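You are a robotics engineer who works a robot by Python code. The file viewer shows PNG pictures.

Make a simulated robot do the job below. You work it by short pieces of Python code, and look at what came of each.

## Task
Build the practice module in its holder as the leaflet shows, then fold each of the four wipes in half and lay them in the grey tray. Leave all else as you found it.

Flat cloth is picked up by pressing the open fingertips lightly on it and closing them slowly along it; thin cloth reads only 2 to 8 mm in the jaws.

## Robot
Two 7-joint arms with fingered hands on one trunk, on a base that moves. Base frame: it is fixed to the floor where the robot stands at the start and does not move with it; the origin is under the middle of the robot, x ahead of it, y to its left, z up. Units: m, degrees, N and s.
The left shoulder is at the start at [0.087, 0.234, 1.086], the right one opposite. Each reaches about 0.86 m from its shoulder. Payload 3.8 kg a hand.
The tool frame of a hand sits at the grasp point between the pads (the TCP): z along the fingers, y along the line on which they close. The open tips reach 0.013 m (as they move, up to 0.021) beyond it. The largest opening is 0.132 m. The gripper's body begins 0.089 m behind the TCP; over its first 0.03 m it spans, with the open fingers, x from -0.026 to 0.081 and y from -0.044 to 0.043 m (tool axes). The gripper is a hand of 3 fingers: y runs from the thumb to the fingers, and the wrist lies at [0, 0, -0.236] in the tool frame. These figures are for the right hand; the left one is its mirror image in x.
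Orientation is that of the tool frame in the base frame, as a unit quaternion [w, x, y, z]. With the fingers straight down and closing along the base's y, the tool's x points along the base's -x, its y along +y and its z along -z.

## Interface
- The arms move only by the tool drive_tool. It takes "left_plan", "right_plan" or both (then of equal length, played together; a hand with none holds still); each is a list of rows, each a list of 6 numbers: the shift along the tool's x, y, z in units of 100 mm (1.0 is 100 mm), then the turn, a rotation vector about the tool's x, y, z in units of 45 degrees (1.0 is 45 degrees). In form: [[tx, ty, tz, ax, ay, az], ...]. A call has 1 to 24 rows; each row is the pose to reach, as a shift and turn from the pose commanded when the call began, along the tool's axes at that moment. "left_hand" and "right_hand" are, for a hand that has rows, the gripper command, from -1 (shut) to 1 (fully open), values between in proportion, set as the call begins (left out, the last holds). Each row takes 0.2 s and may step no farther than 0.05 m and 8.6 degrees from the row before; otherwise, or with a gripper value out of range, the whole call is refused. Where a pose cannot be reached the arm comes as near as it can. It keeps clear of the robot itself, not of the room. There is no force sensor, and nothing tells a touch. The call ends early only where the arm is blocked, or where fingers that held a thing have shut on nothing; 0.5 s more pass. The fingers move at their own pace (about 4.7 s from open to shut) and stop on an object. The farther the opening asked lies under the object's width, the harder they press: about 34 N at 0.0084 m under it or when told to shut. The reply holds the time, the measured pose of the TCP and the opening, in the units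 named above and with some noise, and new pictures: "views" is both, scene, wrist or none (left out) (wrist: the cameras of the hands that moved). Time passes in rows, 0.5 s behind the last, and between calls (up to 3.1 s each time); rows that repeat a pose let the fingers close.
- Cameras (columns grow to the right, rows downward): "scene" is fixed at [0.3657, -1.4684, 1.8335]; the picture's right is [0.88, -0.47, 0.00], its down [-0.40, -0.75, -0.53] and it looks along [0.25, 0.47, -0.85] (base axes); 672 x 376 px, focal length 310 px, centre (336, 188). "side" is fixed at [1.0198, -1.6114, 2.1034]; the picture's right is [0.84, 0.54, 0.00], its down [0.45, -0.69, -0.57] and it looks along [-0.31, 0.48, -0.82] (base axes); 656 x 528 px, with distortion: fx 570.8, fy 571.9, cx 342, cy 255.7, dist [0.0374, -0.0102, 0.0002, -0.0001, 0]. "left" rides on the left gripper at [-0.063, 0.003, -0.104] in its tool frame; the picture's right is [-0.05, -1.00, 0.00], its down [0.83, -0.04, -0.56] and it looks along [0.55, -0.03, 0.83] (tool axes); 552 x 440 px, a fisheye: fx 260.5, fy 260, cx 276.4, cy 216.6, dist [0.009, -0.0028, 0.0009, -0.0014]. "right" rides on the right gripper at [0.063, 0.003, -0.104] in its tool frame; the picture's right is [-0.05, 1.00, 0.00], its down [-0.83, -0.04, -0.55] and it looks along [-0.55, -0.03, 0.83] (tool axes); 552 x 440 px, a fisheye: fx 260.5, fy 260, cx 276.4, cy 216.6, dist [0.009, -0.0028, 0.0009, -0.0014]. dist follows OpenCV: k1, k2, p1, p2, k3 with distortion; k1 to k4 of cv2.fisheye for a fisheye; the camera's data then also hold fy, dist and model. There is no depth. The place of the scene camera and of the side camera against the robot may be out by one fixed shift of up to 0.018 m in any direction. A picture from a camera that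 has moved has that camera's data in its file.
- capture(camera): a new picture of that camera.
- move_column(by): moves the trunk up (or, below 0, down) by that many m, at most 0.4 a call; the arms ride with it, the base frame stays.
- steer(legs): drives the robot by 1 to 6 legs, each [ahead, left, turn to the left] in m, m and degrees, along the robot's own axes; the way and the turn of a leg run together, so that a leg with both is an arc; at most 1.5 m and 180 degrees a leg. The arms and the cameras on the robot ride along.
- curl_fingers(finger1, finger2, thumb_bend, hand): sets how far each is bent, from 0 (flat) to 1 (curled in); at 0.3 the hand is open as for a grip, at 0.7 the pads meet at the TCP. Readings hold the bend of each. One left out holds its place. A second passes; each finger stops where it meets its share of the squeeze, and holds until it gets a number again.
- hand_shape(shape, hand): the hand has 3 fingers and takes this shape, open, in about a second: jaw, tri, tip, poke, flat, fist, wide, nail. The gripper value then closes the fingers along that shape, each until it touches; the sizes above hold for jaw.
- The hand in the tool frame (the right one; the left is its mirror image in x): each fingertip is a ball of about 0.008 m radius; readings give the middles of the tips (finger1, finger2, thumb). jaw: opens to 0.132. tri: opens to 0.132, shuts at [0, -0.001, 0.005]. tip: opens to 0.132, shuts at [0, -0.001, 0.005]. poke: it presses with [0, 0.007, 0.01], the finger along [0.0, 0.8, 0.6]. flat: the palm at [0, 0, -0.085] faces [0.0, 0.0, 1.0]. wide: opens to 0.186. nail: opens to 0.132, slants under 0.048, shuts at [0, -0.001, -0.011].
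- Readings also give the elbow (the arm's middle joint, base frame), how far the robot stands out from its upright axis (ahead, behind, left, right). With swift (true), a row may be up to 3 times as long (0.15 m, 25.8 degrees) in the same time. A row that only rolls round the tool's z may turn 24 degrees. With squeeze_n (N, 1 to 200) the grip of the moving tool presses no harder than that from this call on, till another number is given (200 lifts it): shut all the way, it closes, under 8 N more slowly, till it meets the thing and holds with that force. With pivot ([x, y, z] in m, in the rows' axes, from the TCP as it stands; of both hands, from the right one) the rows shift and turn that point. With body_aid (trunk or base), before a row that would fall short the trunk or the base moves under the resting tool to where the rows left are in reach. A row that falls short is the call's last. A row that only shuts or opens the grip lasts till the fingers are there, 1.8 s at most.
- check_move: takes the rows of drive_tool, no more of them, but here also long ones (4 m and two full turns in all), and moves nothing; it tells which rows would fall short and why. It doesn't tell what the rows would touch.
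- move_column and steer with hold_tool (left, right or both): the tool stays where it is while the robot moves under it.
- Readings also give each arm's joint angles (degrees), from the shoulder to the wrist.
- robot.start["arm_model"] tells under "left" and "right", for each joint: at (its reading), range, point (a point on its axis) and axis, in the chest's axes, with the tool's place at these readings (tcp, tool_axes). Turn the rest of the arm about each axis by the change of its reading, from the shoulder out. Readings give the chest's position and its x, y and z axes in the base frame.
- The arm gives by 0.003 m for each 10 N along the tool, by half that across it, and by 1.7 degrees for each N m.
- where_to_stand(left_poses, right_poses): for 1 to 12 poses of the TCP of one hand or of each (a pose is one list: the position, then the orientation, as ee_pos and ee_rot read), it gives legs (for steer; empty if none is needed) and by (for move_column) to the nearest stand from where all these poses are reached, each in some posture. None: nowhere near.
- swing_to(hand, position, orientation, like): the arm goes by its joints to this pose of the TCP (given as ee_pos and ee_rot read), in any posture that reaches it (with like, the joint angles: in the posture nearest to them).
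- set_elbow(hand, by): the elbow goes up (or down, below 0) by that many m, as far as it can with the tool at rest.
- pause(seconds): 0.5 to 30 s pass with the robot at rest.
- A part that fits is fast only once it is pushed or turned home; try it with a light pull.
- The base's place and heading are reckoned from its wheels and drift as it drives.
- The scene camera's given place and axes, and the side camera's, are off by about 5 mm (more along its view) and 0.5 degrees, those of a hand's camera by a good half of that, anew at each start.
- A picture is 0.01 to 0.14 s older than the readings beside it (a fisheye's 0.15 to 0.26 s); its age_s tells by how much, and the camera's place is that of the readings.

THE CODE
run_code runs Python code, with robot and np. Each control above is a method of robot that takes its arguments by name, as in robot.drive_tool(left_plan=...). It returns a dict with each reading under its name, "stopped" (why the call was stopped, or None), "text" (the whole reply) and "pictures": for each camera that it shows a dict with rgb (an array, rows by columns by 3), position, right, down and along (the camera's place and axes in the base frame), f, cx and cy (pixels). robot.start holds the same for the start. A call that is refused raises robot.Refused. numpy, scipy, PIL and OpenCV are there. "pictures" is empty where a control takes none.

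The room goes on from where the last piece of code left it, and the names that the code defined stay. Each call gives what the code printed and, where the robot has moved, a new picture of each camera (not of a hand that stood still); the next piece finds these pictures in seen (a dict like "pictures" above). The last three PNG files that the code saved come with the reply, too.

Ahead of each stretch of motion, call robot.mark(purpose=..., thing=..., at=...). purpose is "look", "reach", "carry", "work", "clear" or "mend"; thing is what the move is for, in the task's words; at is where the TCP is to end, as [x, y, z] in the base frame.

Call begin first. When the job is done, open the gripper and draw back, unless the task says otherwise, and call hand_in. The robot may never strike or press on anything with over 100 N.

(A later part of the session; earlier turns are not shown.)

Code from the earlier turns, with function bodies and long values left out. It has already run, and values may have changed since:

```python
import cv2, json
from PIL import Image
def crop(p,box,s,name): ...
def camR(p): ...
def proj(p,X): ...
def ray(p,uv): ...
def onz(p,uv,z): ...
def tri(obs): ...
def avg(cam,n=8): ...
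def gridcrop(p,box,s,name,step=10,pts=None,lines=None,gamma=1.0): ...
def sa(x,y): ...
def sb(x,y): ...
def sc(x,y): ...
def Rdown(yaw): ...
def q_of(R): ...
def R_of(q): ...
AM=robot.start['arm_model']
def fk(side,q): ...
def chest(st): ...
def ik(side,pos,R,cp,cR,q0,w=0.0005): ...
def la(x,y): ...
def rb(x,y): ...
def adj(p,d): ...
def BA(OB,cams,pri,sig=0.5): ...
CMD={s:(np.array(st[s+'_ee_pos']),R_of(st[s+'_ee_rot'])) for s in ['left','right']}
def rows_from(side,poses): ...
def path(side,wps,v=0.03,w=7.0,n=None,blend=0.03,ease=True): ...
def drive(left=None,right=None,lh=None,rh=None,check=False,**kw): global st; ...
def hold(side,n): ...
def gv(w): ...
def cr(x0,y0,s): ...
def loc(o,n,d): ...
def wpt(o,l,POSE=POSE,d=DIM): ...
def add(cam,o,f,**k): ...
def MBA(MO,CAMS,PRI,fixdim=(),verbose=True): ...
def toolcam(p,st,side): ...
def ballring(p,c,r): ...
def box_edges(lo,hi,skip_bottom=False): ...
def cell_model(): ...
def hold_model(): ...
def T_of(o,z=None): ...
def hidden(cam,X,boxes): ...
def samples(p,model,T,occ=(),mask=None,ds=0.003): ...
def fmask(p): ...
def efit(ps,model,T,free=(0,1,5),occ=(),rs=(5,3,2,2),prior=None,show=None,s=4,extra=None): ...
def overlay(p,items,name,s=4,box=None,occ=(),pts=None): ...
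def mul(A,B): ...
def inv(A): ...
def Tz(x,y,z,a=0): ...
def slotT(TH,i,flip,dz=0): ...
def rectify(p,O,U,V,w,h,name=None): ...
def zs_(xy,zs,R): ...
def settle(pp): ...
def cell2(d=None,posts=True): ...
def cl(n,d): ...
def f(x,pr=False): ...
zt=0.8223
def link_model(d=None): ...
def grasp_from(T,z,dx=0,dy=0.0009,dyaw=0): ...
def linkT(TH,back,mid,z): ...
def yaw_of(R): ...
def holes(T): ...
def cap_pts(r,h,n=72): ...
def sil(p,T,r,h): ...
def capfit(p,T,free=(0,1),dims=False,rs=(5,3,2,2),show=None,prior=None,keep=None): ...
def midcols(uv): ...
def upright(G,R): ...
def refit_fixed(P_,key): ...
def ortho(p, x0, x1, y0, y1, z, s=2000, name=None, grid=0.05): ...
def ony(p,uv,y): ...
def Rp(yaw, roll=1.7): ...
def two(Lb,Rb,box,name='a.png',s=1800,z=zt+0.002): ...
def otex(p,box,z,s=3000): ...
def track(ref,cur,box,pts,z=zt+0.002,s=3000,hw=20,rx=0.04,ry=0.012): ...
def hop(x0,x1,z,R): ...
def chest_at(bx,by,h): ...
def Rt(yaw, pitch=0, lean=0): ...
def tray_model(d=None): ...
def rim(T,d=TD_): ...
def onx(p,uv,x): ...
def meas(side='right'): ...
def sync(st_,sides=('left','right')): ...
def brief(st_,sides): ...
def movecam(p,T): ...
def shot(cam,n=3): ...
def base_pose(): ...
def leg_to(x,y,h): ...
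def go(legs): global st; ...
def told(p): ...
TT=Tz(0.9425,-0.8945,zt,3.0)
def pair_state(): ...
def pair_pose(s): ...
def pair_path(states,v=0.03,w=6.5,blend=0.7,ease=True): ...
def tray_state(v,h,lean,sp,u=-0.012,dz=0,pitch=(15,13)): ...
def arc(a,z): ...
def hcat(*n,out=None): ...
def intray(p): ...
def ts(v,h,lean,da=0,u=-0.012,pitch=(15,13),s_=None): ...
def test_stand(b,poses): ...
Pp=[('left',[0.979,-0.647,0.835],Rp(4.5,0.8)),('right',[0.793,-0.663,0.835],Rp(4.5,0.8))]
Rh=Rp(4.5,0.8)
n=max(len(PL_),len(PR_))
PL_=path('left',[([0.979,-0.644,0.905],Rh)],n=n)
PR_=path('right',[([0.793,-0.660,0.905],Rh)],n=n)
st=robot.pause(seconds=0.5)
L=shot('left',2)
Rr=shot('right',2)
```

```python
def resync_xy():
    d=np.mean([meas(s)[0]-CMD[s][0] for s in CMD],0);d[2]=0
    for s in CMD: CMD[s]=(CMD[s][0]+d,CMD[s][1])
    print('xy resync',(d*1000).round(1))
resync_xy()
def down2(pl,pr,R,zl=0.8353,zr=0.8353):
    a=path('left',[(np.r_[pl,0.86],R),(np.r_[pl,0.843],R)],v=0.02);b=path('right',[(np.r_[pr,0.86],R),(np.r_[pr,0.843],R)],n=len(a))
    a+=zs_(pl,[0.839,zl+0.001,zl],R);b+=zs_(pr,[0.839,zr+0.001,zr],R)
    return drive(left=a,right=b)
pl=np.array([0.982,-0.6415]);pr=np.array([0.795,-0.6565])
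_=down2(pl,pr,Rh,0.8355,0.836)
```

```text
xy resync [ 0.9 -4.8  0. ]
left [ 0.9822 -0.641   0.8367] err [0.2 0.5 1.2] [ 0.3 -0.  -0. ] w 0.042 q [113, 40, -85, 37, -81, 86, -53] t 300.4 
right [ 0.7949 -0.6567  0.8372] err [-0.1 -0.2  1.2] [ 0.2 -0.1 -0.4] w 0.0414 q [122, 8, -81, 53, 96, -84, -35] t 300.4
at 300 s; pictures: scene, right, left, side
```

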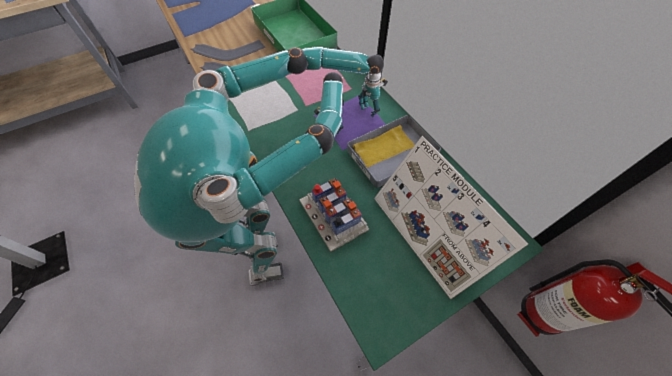

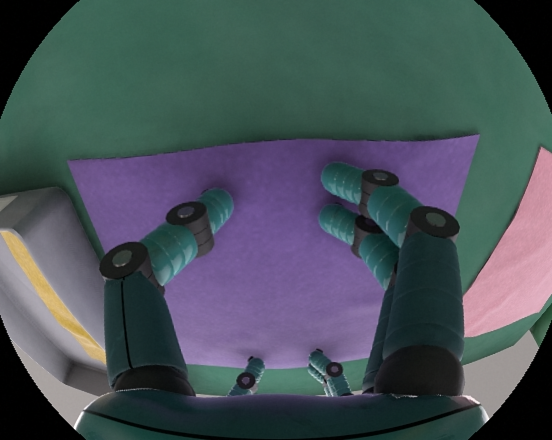

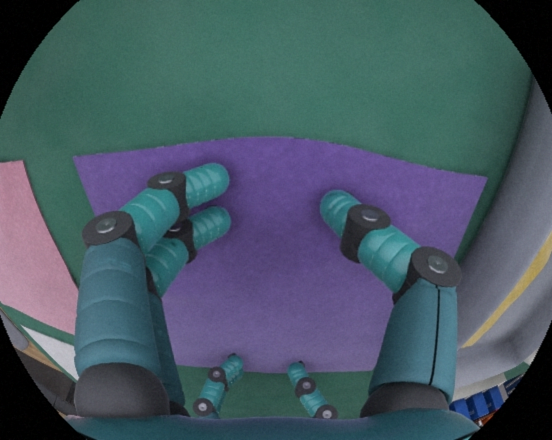

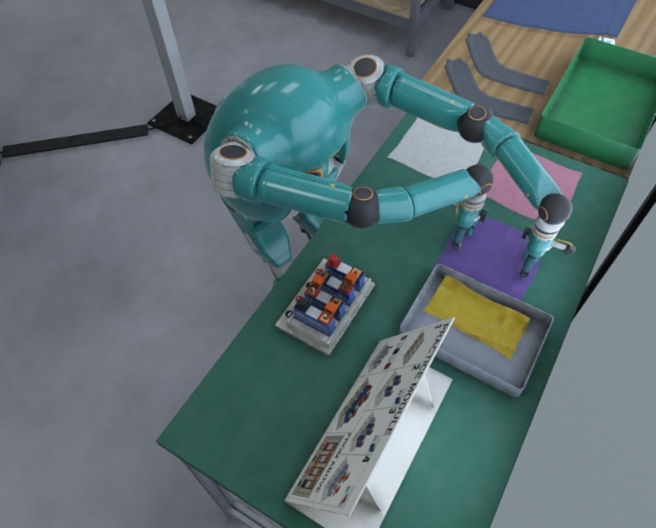

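```python
robot.mark(purpose='work',thing='purple wipe: pinch the midline and lift it so it folds in half',at=told([0.795,-0.6565,1.0]))
drive(left=hold('left',8),right=hold('right',8),lh=-1,rh=-1,squeeze_n=14)
def handpics(box=(190,110,370,290),s=3.2,name='a.png'):
    global L,Rr
    L=shot('left',1);Rr=shot('right',1)
    x0,y0,x1,y1=box
    Image.fromarray(np.hstack([cv2.resize(p['rgb'][y0:y1,x0:x1],None,fx=s,fy=s,interpolation=cv2.INTER_CUBIC) for p in (L,Rr)])).save(name)
handpics()
print(st['left_fingertips'],st['right_fingertips'],st['left_bend'],st['right_bend'])
```

```text
left [ 0.9817 -0.6411  0.8367] err [-0.3  0.4  1.2] [ 0.5  0.1 -0. ] w 0.0025 q [114, 40, -85, 37, -81, 86, -53] t 304.3 
right [ 0.7947 -0.6565  0.8364] err [-0.3  0.   0.4] [ 0.1 -0.1 -0.4] w 0.0036 q [122, 8, -82, 53, 96, -84, -35] t 304.3 
[[-0.0122, 0.0146, 0.0027], [0.0123, 0.01, 0.0054], [-0.0002, 0.0037, 0.0015]] [[0.0121, -0.0026, 0.0031], [-0.0122, -0.0028, 0.0038], [-0.0004, -0.0147, 0.0019]] [0.67, 0.69, 0.7] [0.74, 0.74, 0.64]
at 304 s; pictures: scene, right, left, side, a.png
```

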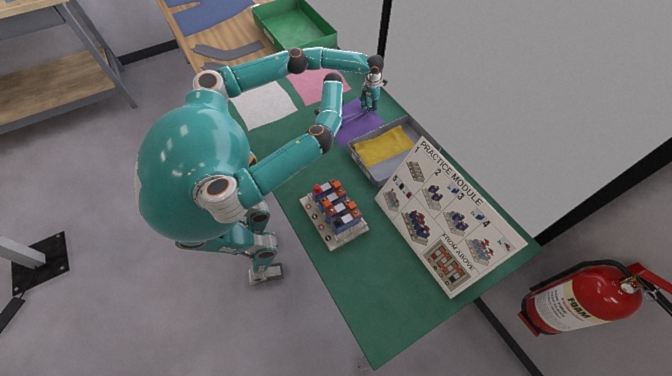

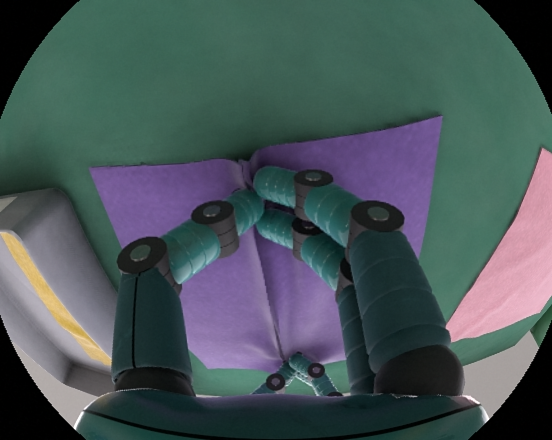

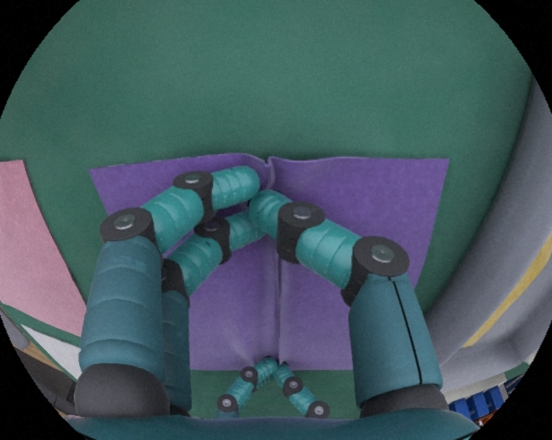

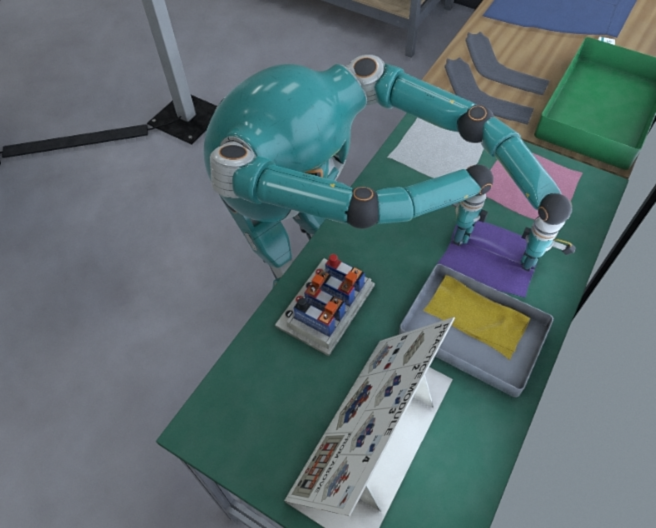

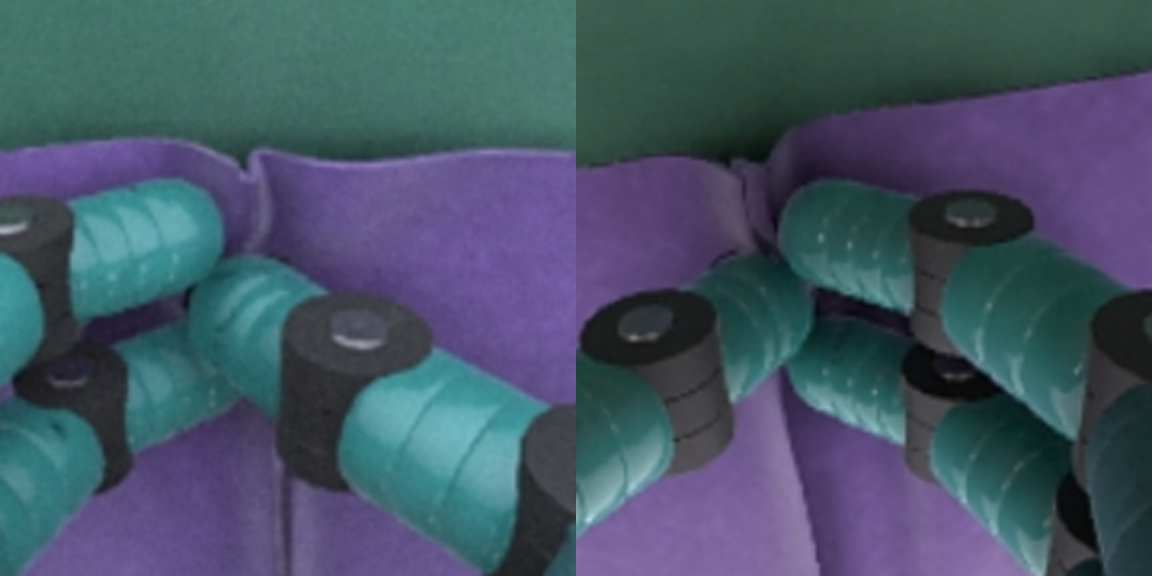

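```python
two(L,Rr,(0.72,1.04,-0.82,-0.49),'b.png',s=1800)
s0=pair_state();print(np.round(s0,3))
s1=s0.copy();s1[2]+=0.045;s1[4]-=0.003
drive(**pair_path([s1],v=0.010))
st=robot.pause(seconds=0.5)
handpics()
print(st['left_fingertips'],st['right_fingertips'],st['left_bend'],st['right_bend'])
```

```text
[ 0.889 -0.649  0.836  4.586  0.188 -0.     4.5   -0.    -0.8    4.5
 -0.    -0.8  ]
left [ 0.9803 -0.6411  0.8803] err [-0.2  0.5 -0.2] [ 0.3 -0.  -0. ] w 0.0 q [117, 42, -85, 38, -80, 90, -53] t 306.2 
right [ 0.7969 -0.6571  0.8802] err [ 0.4 -0.7 -0.8] [ 0.2 -0.1 -0.4] w 0.0032 q [126, 9, -80, 52, 100, -88, -36] t 306.2 
[[-0.0119, 0.0127, 0.0027], [0.0119, 0.0054, 0.0025], [-0.0001, 0.0054, 0.001]] [[0.0121, -0.0026, 0.0031], [-0.0122, -0.0028, 0.0038], [-0.0004, -0.0147, 0.0019]] [0.68, 0.71, 0.7] [0.74, 0.74, 0.65]
at 307 s; pictures: scene, right, left, side, b.png, a.png
```

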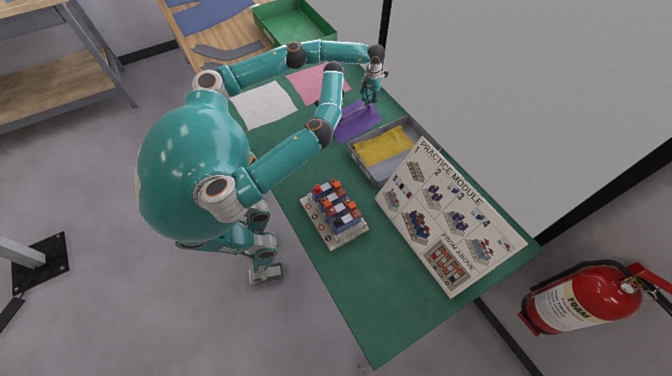

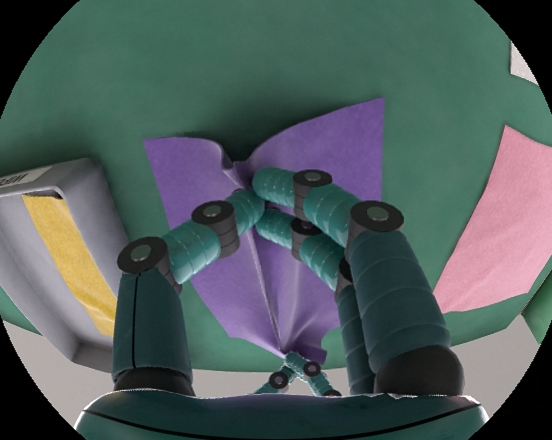

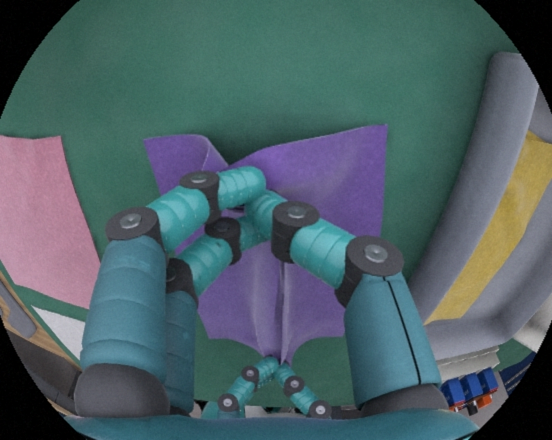

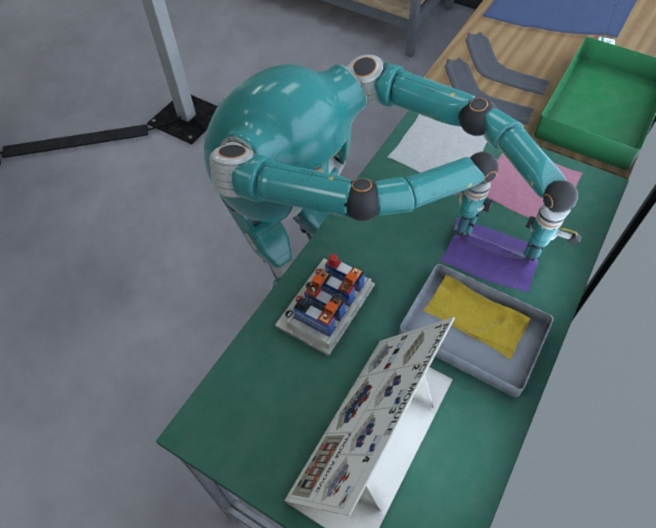

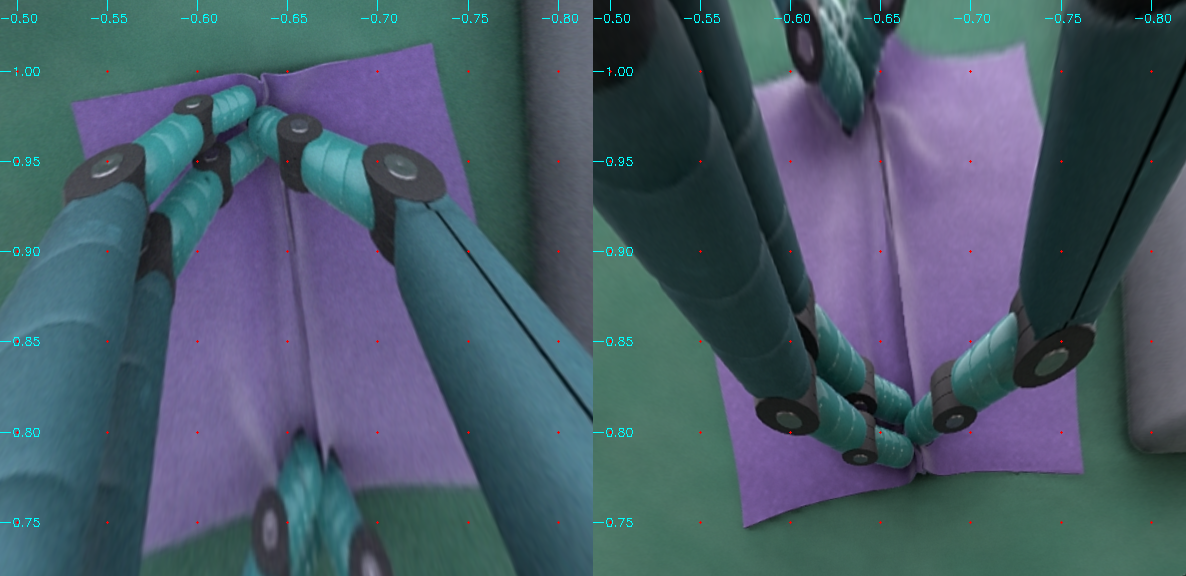

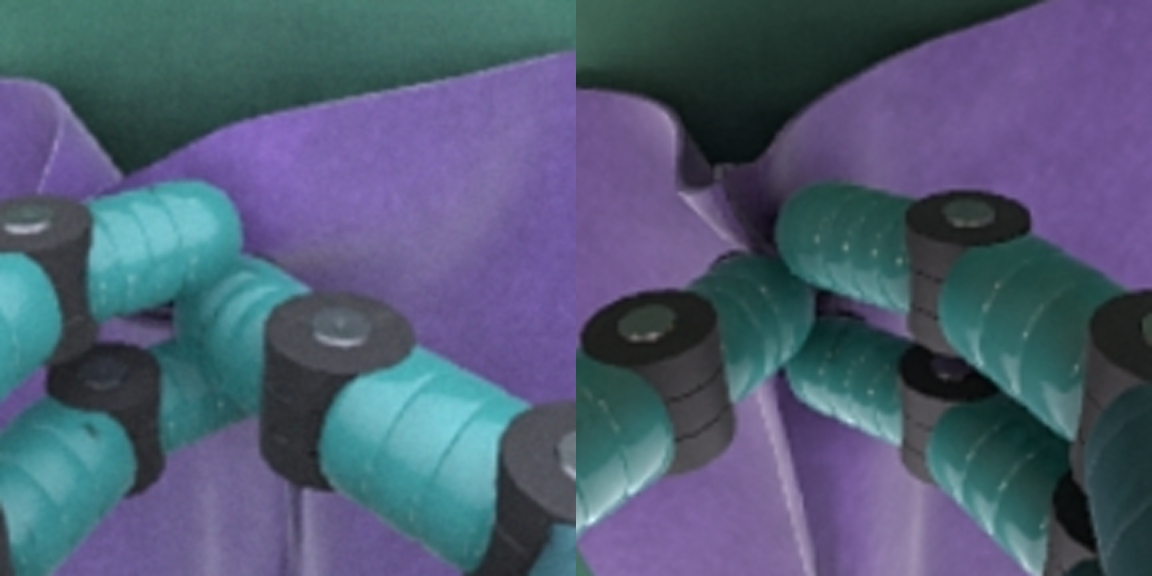

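```python
s0=pair_state();s1=s0.copy();s1[2]=1.022;s1[4]=0.180;s1[7]=8;s1[10]=7;s1[8]=s1[11]=0;s1[0]+=0.02
sm=s0+(s1-s0)*0.6;sm[0]=s0[0]+0.004;sm[4]=0.181
PP=pair_path([sm,s1],v=0.02);drive(**PP,check=True)
drive(**PP)
st=robot.pause(seconds=0.5)
handpics((170,60,390,280),2.7)
D=shot('side',1);gridcrop(D,(400,150,600,330),4.5,'b.png',20)
print(st['left_fingertips'],st['right_fingertips'],st['left_bend'],st['right_bend'])
```

```text
every row is in reach
left fingertips at the last pose, as now bent (base frame): [[1.013, -0.627, 1.02], [0.99, -0.636, 1.016], [1.001, -0.635, 1.02]]
right fingertips at the last pose, as now bent (base frame): [[0.81, -0.658, 1.017], [0.834, -0.657, 1.019], [0.823, -0.67, 1.019]]
left [ 0.9982 -0.6424  1.021 ] err [-0.  -0.6 -0.8] [0.1 0.2 0.1] w 0.0029 q [130, 42, -84, 31, -83, 97, -56] t 309.1 
right [ 0.8183 -0.6568  1.0213] err [-0.5 -0.6 -1. ] [-0.2  0.1 -0.1] w 0.0019 q [140, 9, -76, 42, 102, -96, -41] t 309.1 
[[-0.012, 0.0148, 0.0058], [0.0124, 0.0072, 0.0055], [-0.0002, -0.0065, 0.0032]] [[0.0121, -0.0026, 0.0031], [-0.0122, -0.0028, 0.0038], [0.0001, -0.0139, 0.0022]] [0.66, 0.7, 0.71] [0.74, 0.74, 0.65]
at 310 s; pictures: scene, right, left, side, a.png, b.png
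```

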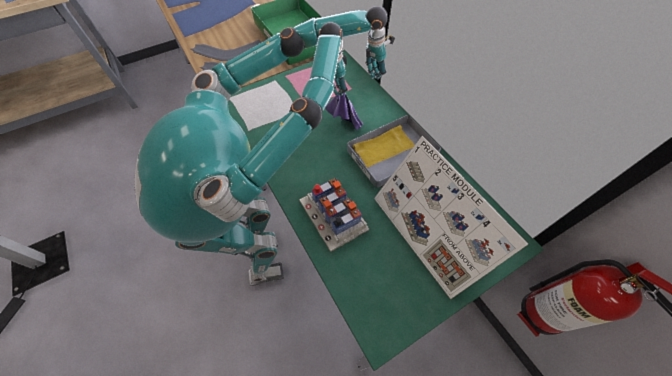

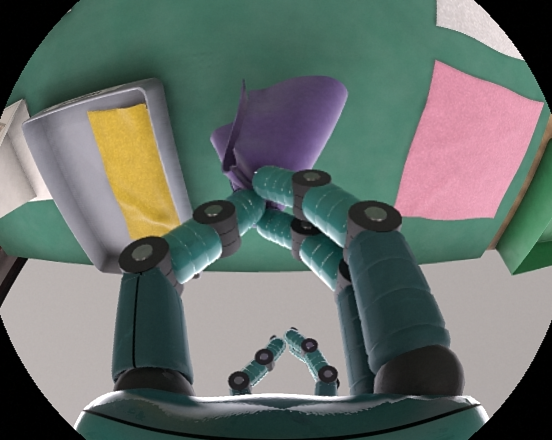

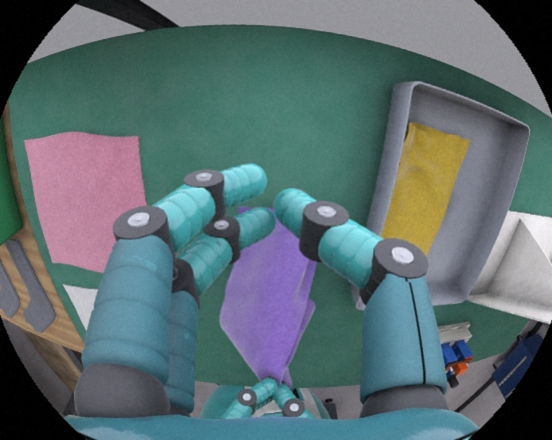

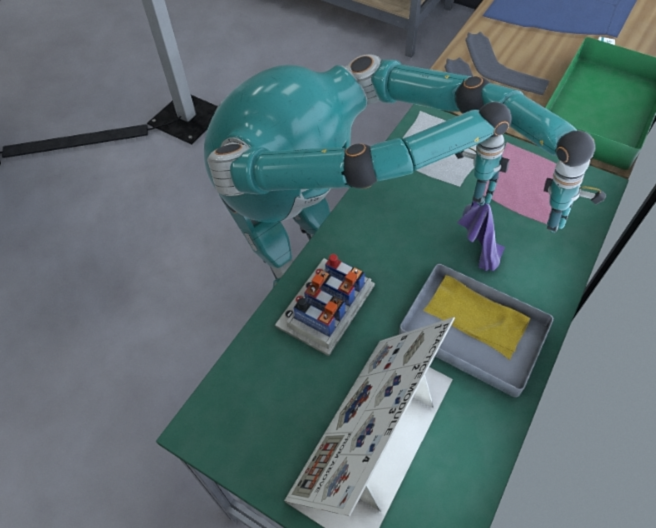

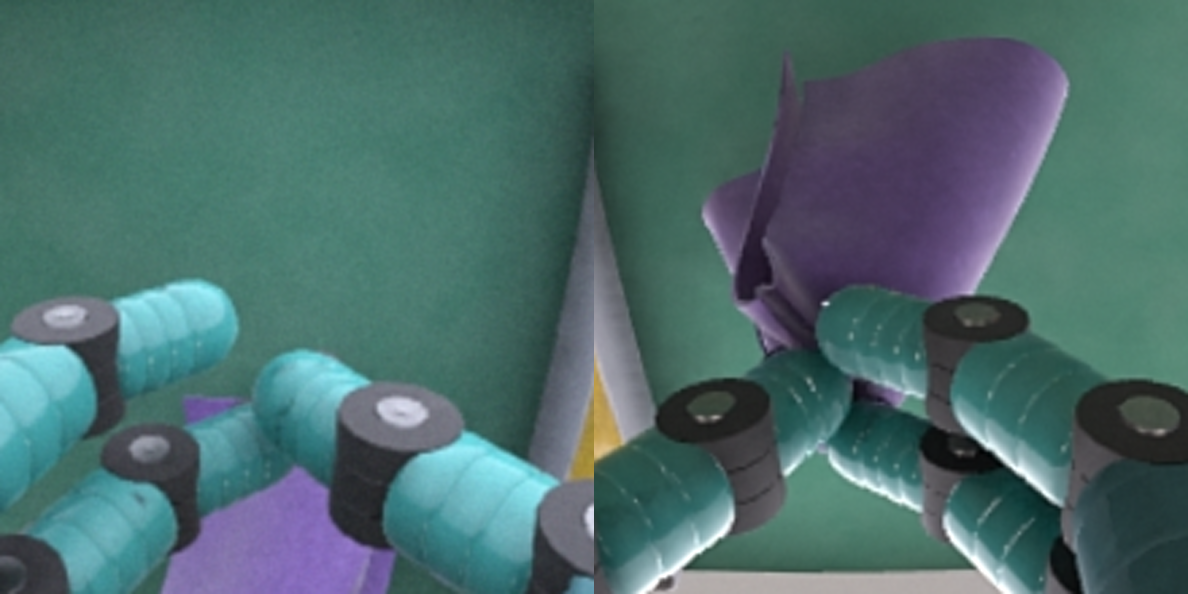

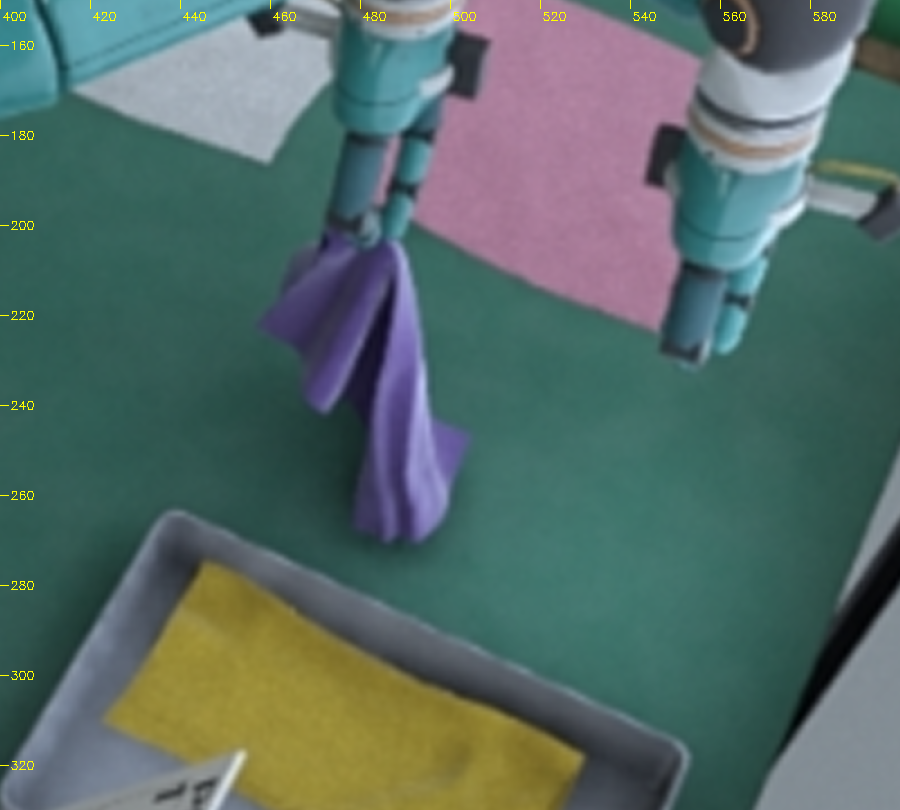

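```python
L=shot('left',3);Rr=shot('right',3);D=shot('side',4);S=shot('scene',4)
gridcrop(L,(200,180,340,410),4.5,'a.png',20)
gridcrop(D,(445,190,520,280),11,'b.png',10)
gridcrop(S,(315,80,380,140),14,'c.png',10)
for uv in [(504,247),(479,267),(487,270),(494,270),(499,264)]: print(uv,np.round(onz(D,uv,zt+0.002),3))
```

```text
(504, 247) [ 0.905 -0.615  0.824]
(479, 267) [ 0.876 -0.712  0.824]
(487, 270) [ 0.898 -0.709  0.824]
(494, 270) [ 0.914 -0.699  0.824]
(499, 264) [ 0.917 -0.674  0.824]
at 310 s; pictures: a.png, b.png, c.png
```

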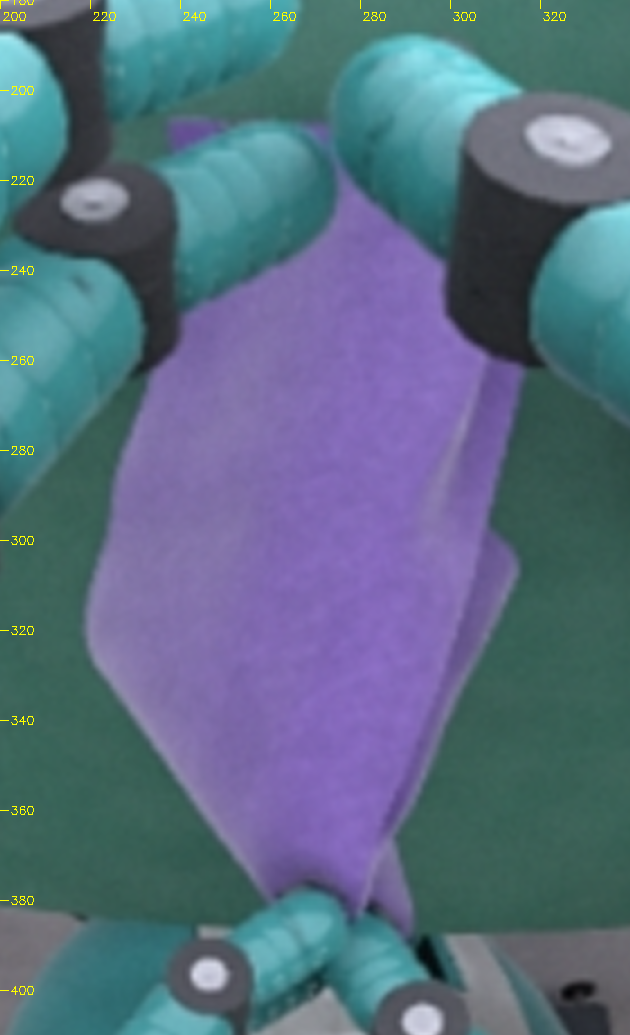

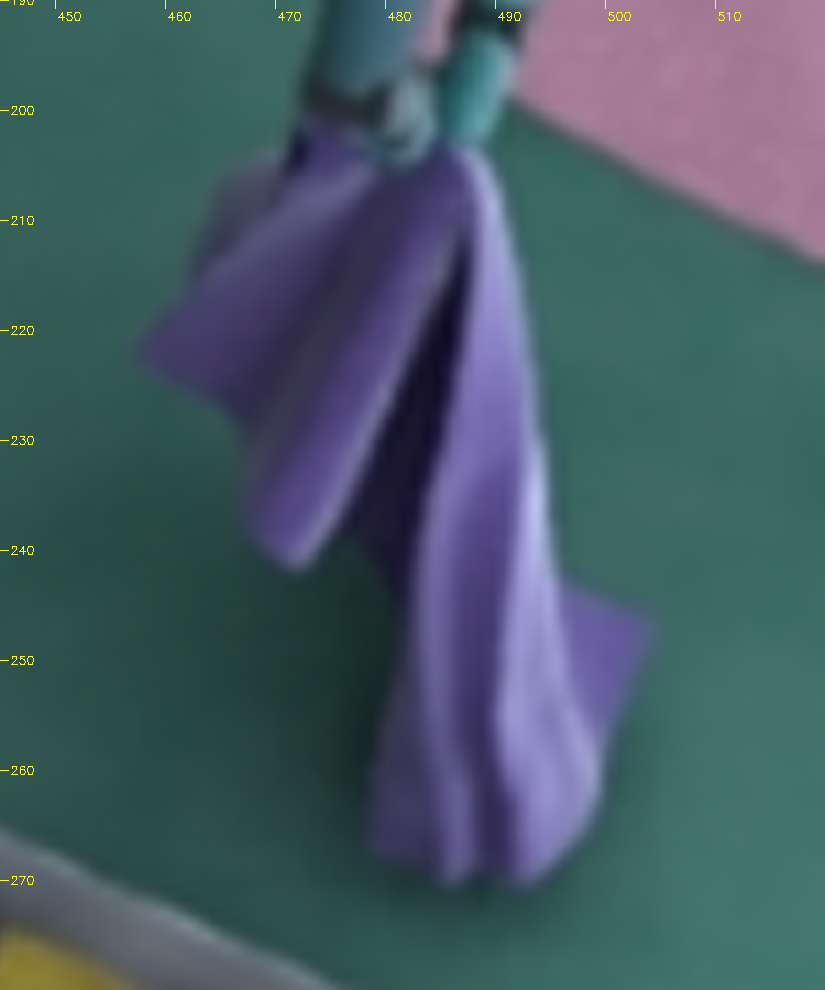

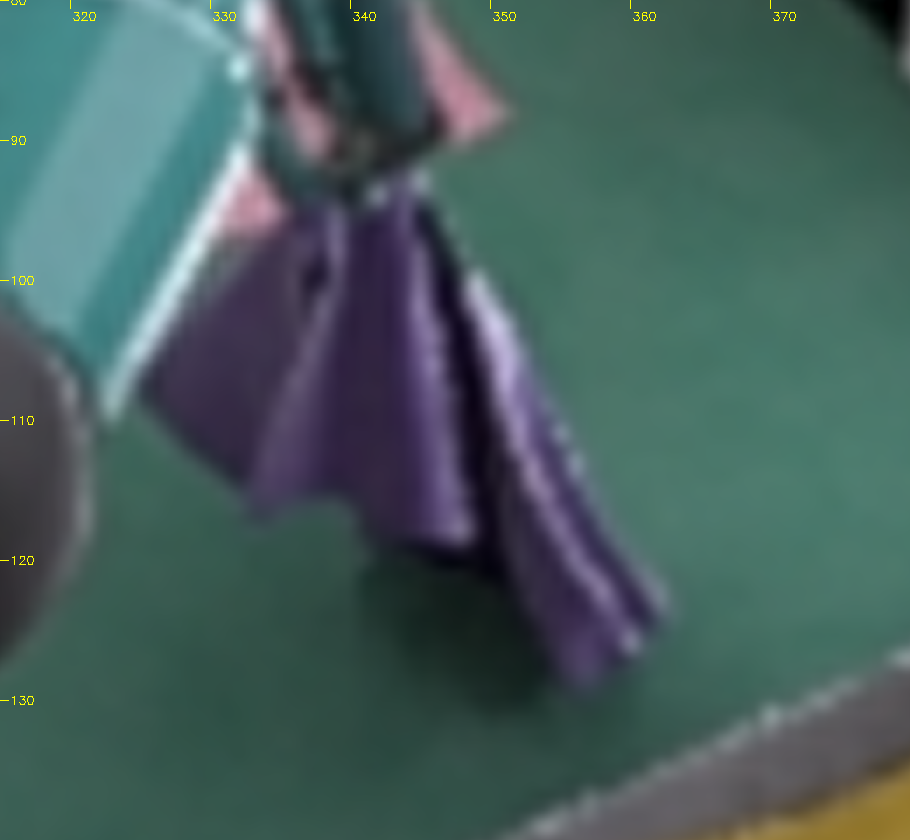

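```python
robot.mark(purpose='mend',thing='purple wipe: lay it out again to regrip its far end',at=told([0.685,-0.650,0.878]))
R0_=Rdown(4.5)
b=path('right',[([0.765,-0.654,0.975],Rt(4.5,5)),([0.71,-0.651,0.91],Rt(4.5,2)),([0.680,-0.650,0.878],R0_)],v=0.018)
a=path('left',[([0.95,-0.645,0.99],Rt(4.5,4)),([0.885,-0.645,0.935],Rh)],n=len(b))
drive(left=a,right=b,lh=gv(0.06))
st=robot.pause(seconds=0.5)
L=shot('left',2);Rr=shot('right',2);D=shot('side',2)
two(L,Rr,(0.63,0.96,-0.80,-0.50),'a.png',s=1900)
gridcrop(D,(400,170,540,290),7,'b.png',20)
print(st['right_fingertips'])
```

```text
left [ 0.885  -0.6455  0.9342] err [ 0.  -0.5 -0.8] [ 0.3 -0.  -0. ] w 0.0598 q [123, 60, -84, 78, -76, 91, -30] t 313.1 
right [ 0.6799 -0.6499  0.8768] err [-0.1  0.1 -1.2] [ 0.  -0.3 -0.3] w 0.0017 q [127, 17, -81, 86, 100, -84, -10] t 313.1 
[[0.0121, -0.0026, 0.0031], [-0.0122, -0.0028, 0.0038], [0.0001, -0.0139, 0.0022]]
at 314 s; pictures: scene, right, left, side, a.png, b.png
```

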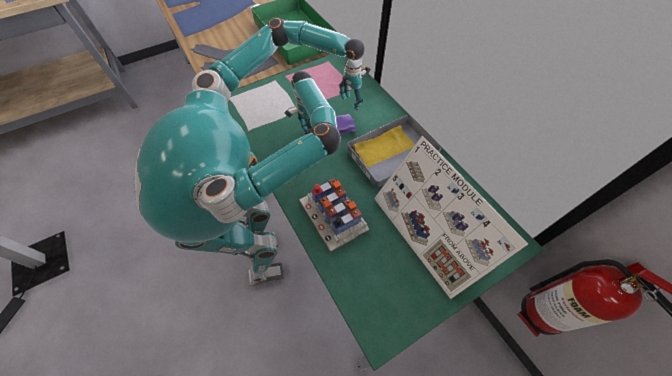

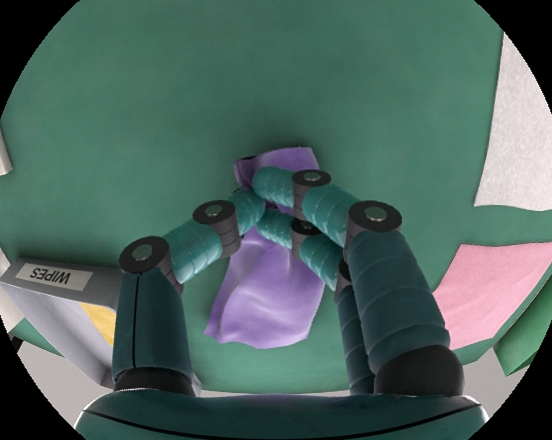

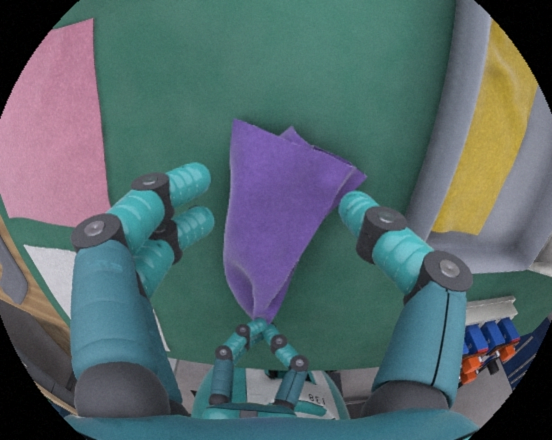

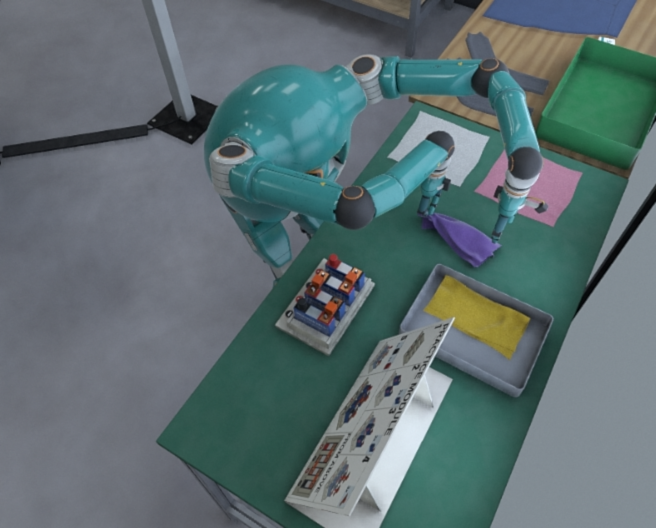

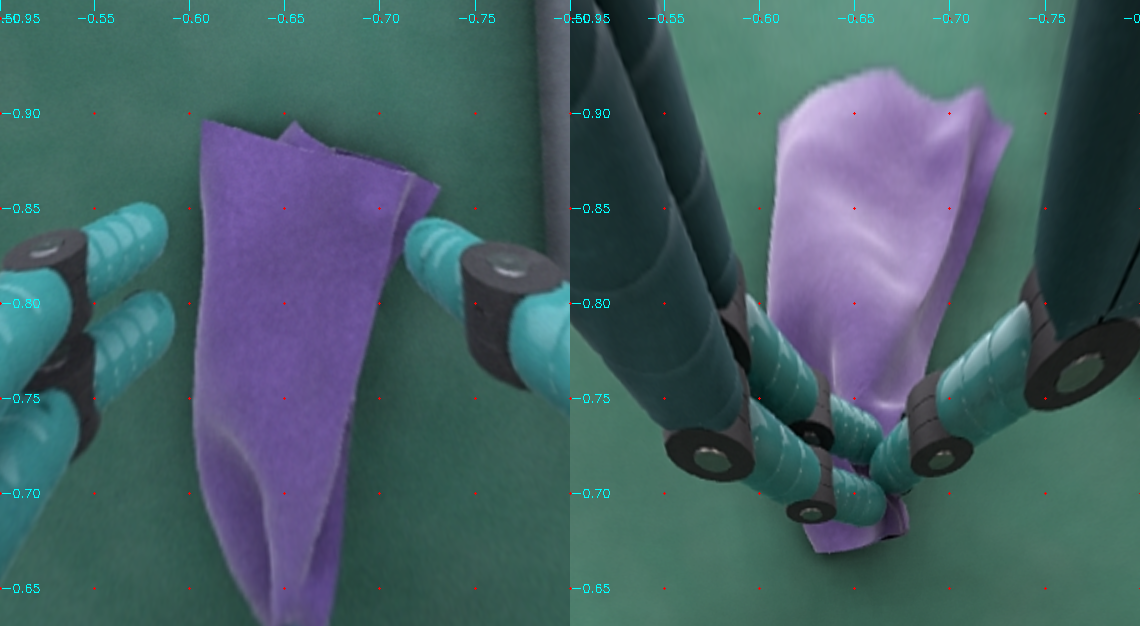

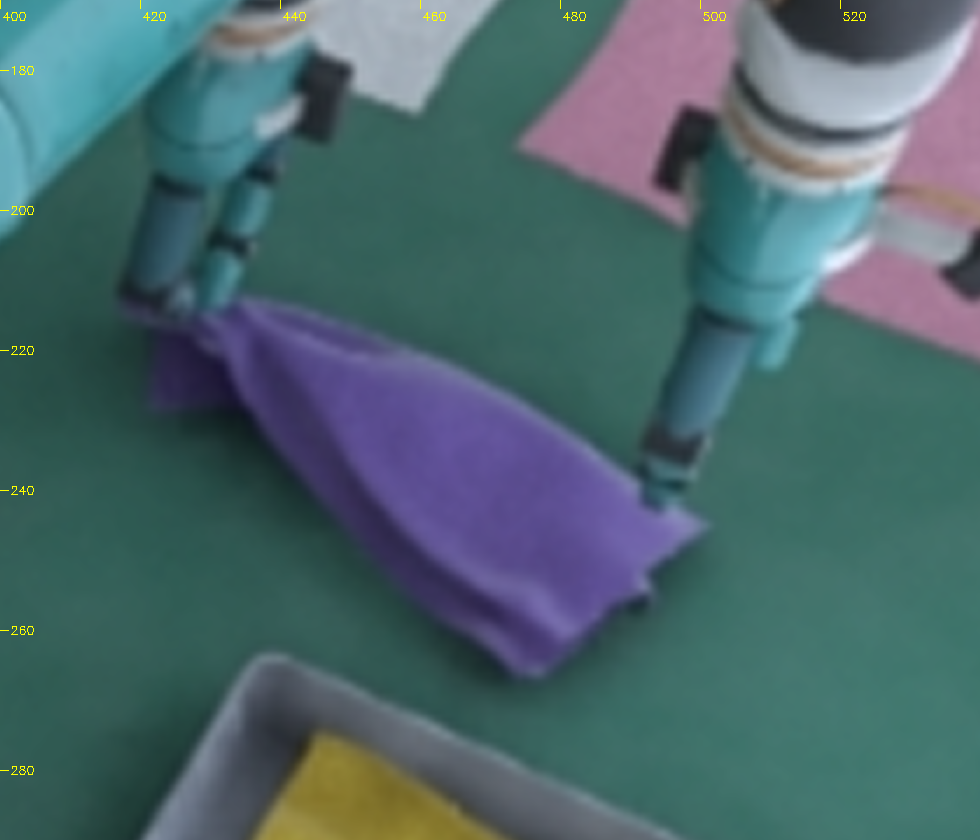

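```python
L=shot('left',5);Rr=shot('right',5)
gridcrop(L,(220,105,380,235),7,'a.png',10,gamma=0.7)
gridcrop(Rr,(190,230,340,360),7,'b.png',10)
```

```text
at 314 s; pictures: a.png, b.png
```

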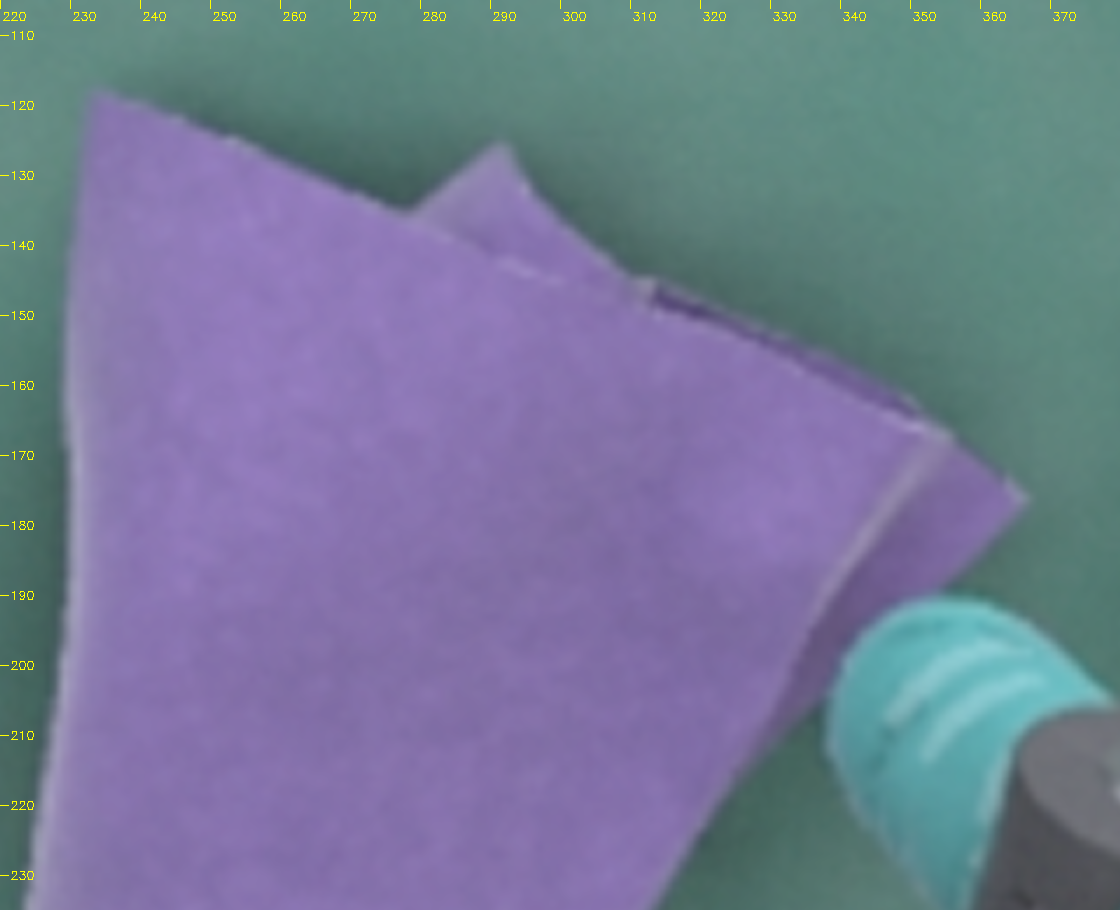

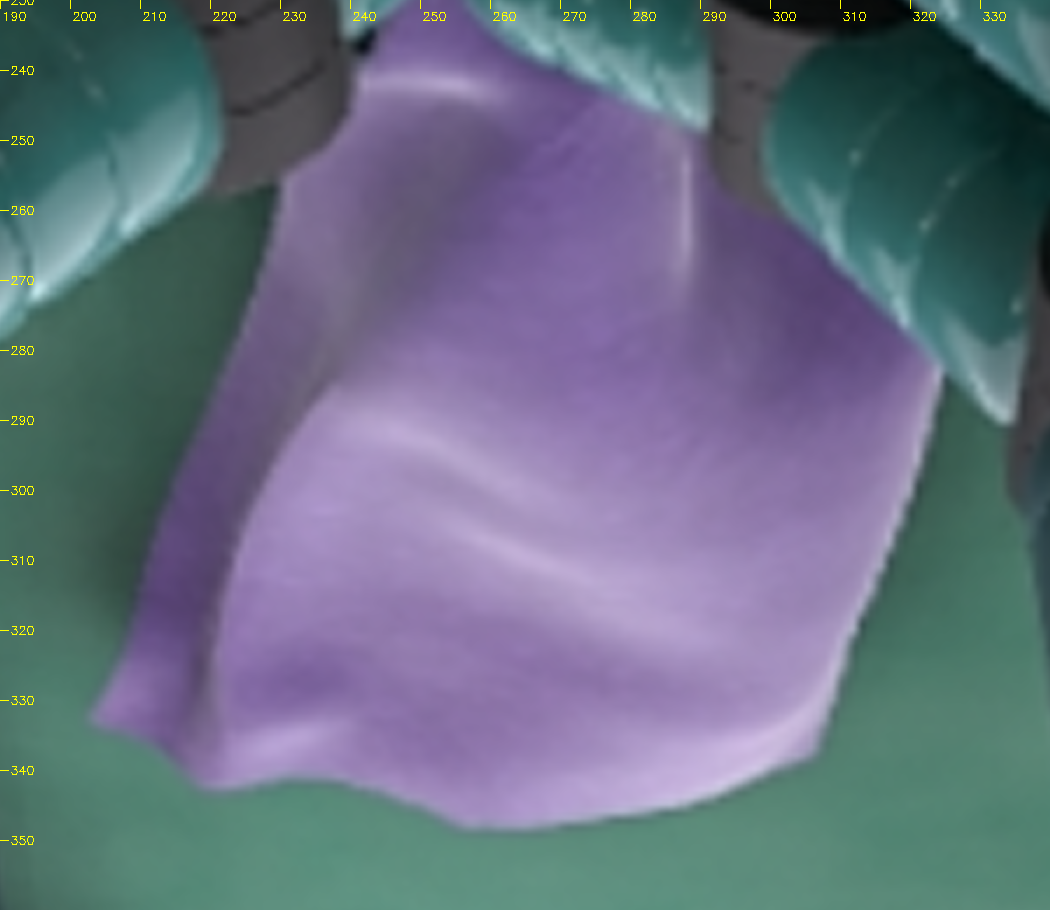

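```python
D=shot('side',6)
A=tri([(L,(233,118)),(Rr,(306,337.5)),(D,(501,245))]);print('A',A)
Rg=tri([(L,(354,168)),(Rr,(220,343))]);print('ridge',Rg)
O=tri([(L,(367,176)),(Rr,(203,333)),(D,(475,266))]);print('outer',O)
B=tri([(L,(292,125)),(D,(493,256))]);print('B',B)
M=tri([(L,(294,143)),(Rr,(257,348.5))]);print('mid top',M)
print(np.linalg.norm(A[0]-M[0]),np.linalg.norm(M[0]-Rg[0]),np.linalg.norm(Rg[0]-O[0]),np.linalg.norm(O[0]-B[0]))
print('outer line',tri([(L,(328,211)),(Rr,(215,290))]), onz(L,(328,211),zt+0.008))
gridcrop(D,(455,225,515,280),16,'a.png',10,pts=[A[0],Rg[0],O[0],B[0],M[0]],gamma=0.7)
gridcrop(L,(200,100,400,340),4,'b.png',20,gamma=0.7)
```

```text
A (array([ 0.896 , -0.6088,  0.8219]), [array([3.3, 0.9]), array([ 0.9, -0.9]), array([ 0.8, -0.5])])
ridge (array([ 0.8753, -0.7084,  0.8454]), [array([-1.5, -0.5]), array([-1.2,  0.2])])
outer (array([ 0.8675, -0.7256,  0.8389]), [array([-0.3, -0.1]), array([0.3, 0.5]), array([-0.3,  0.1])])
B (array([ 0.8938, -0.6557,  0.8194]), [array([-0.7,  2.2]), array([0.6, 0.4])])
mid top (array([ 0.887 , -0.6626,  0.8429]), [array([5.8, 1. ]), array([ 4.1, -0.2])])
0.05847034962886816 0.047341690531767296 0.019946832306319454 0.07719044507259604
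outer line (array([ 0.8145, -0.7069,  0.818 ]), [array([0.8, 0.2]), array([ 0.8, -0.1])]) [ 0.822  -0.7023  0.8303]
at 314 s; pictures: a.png, b.png
```

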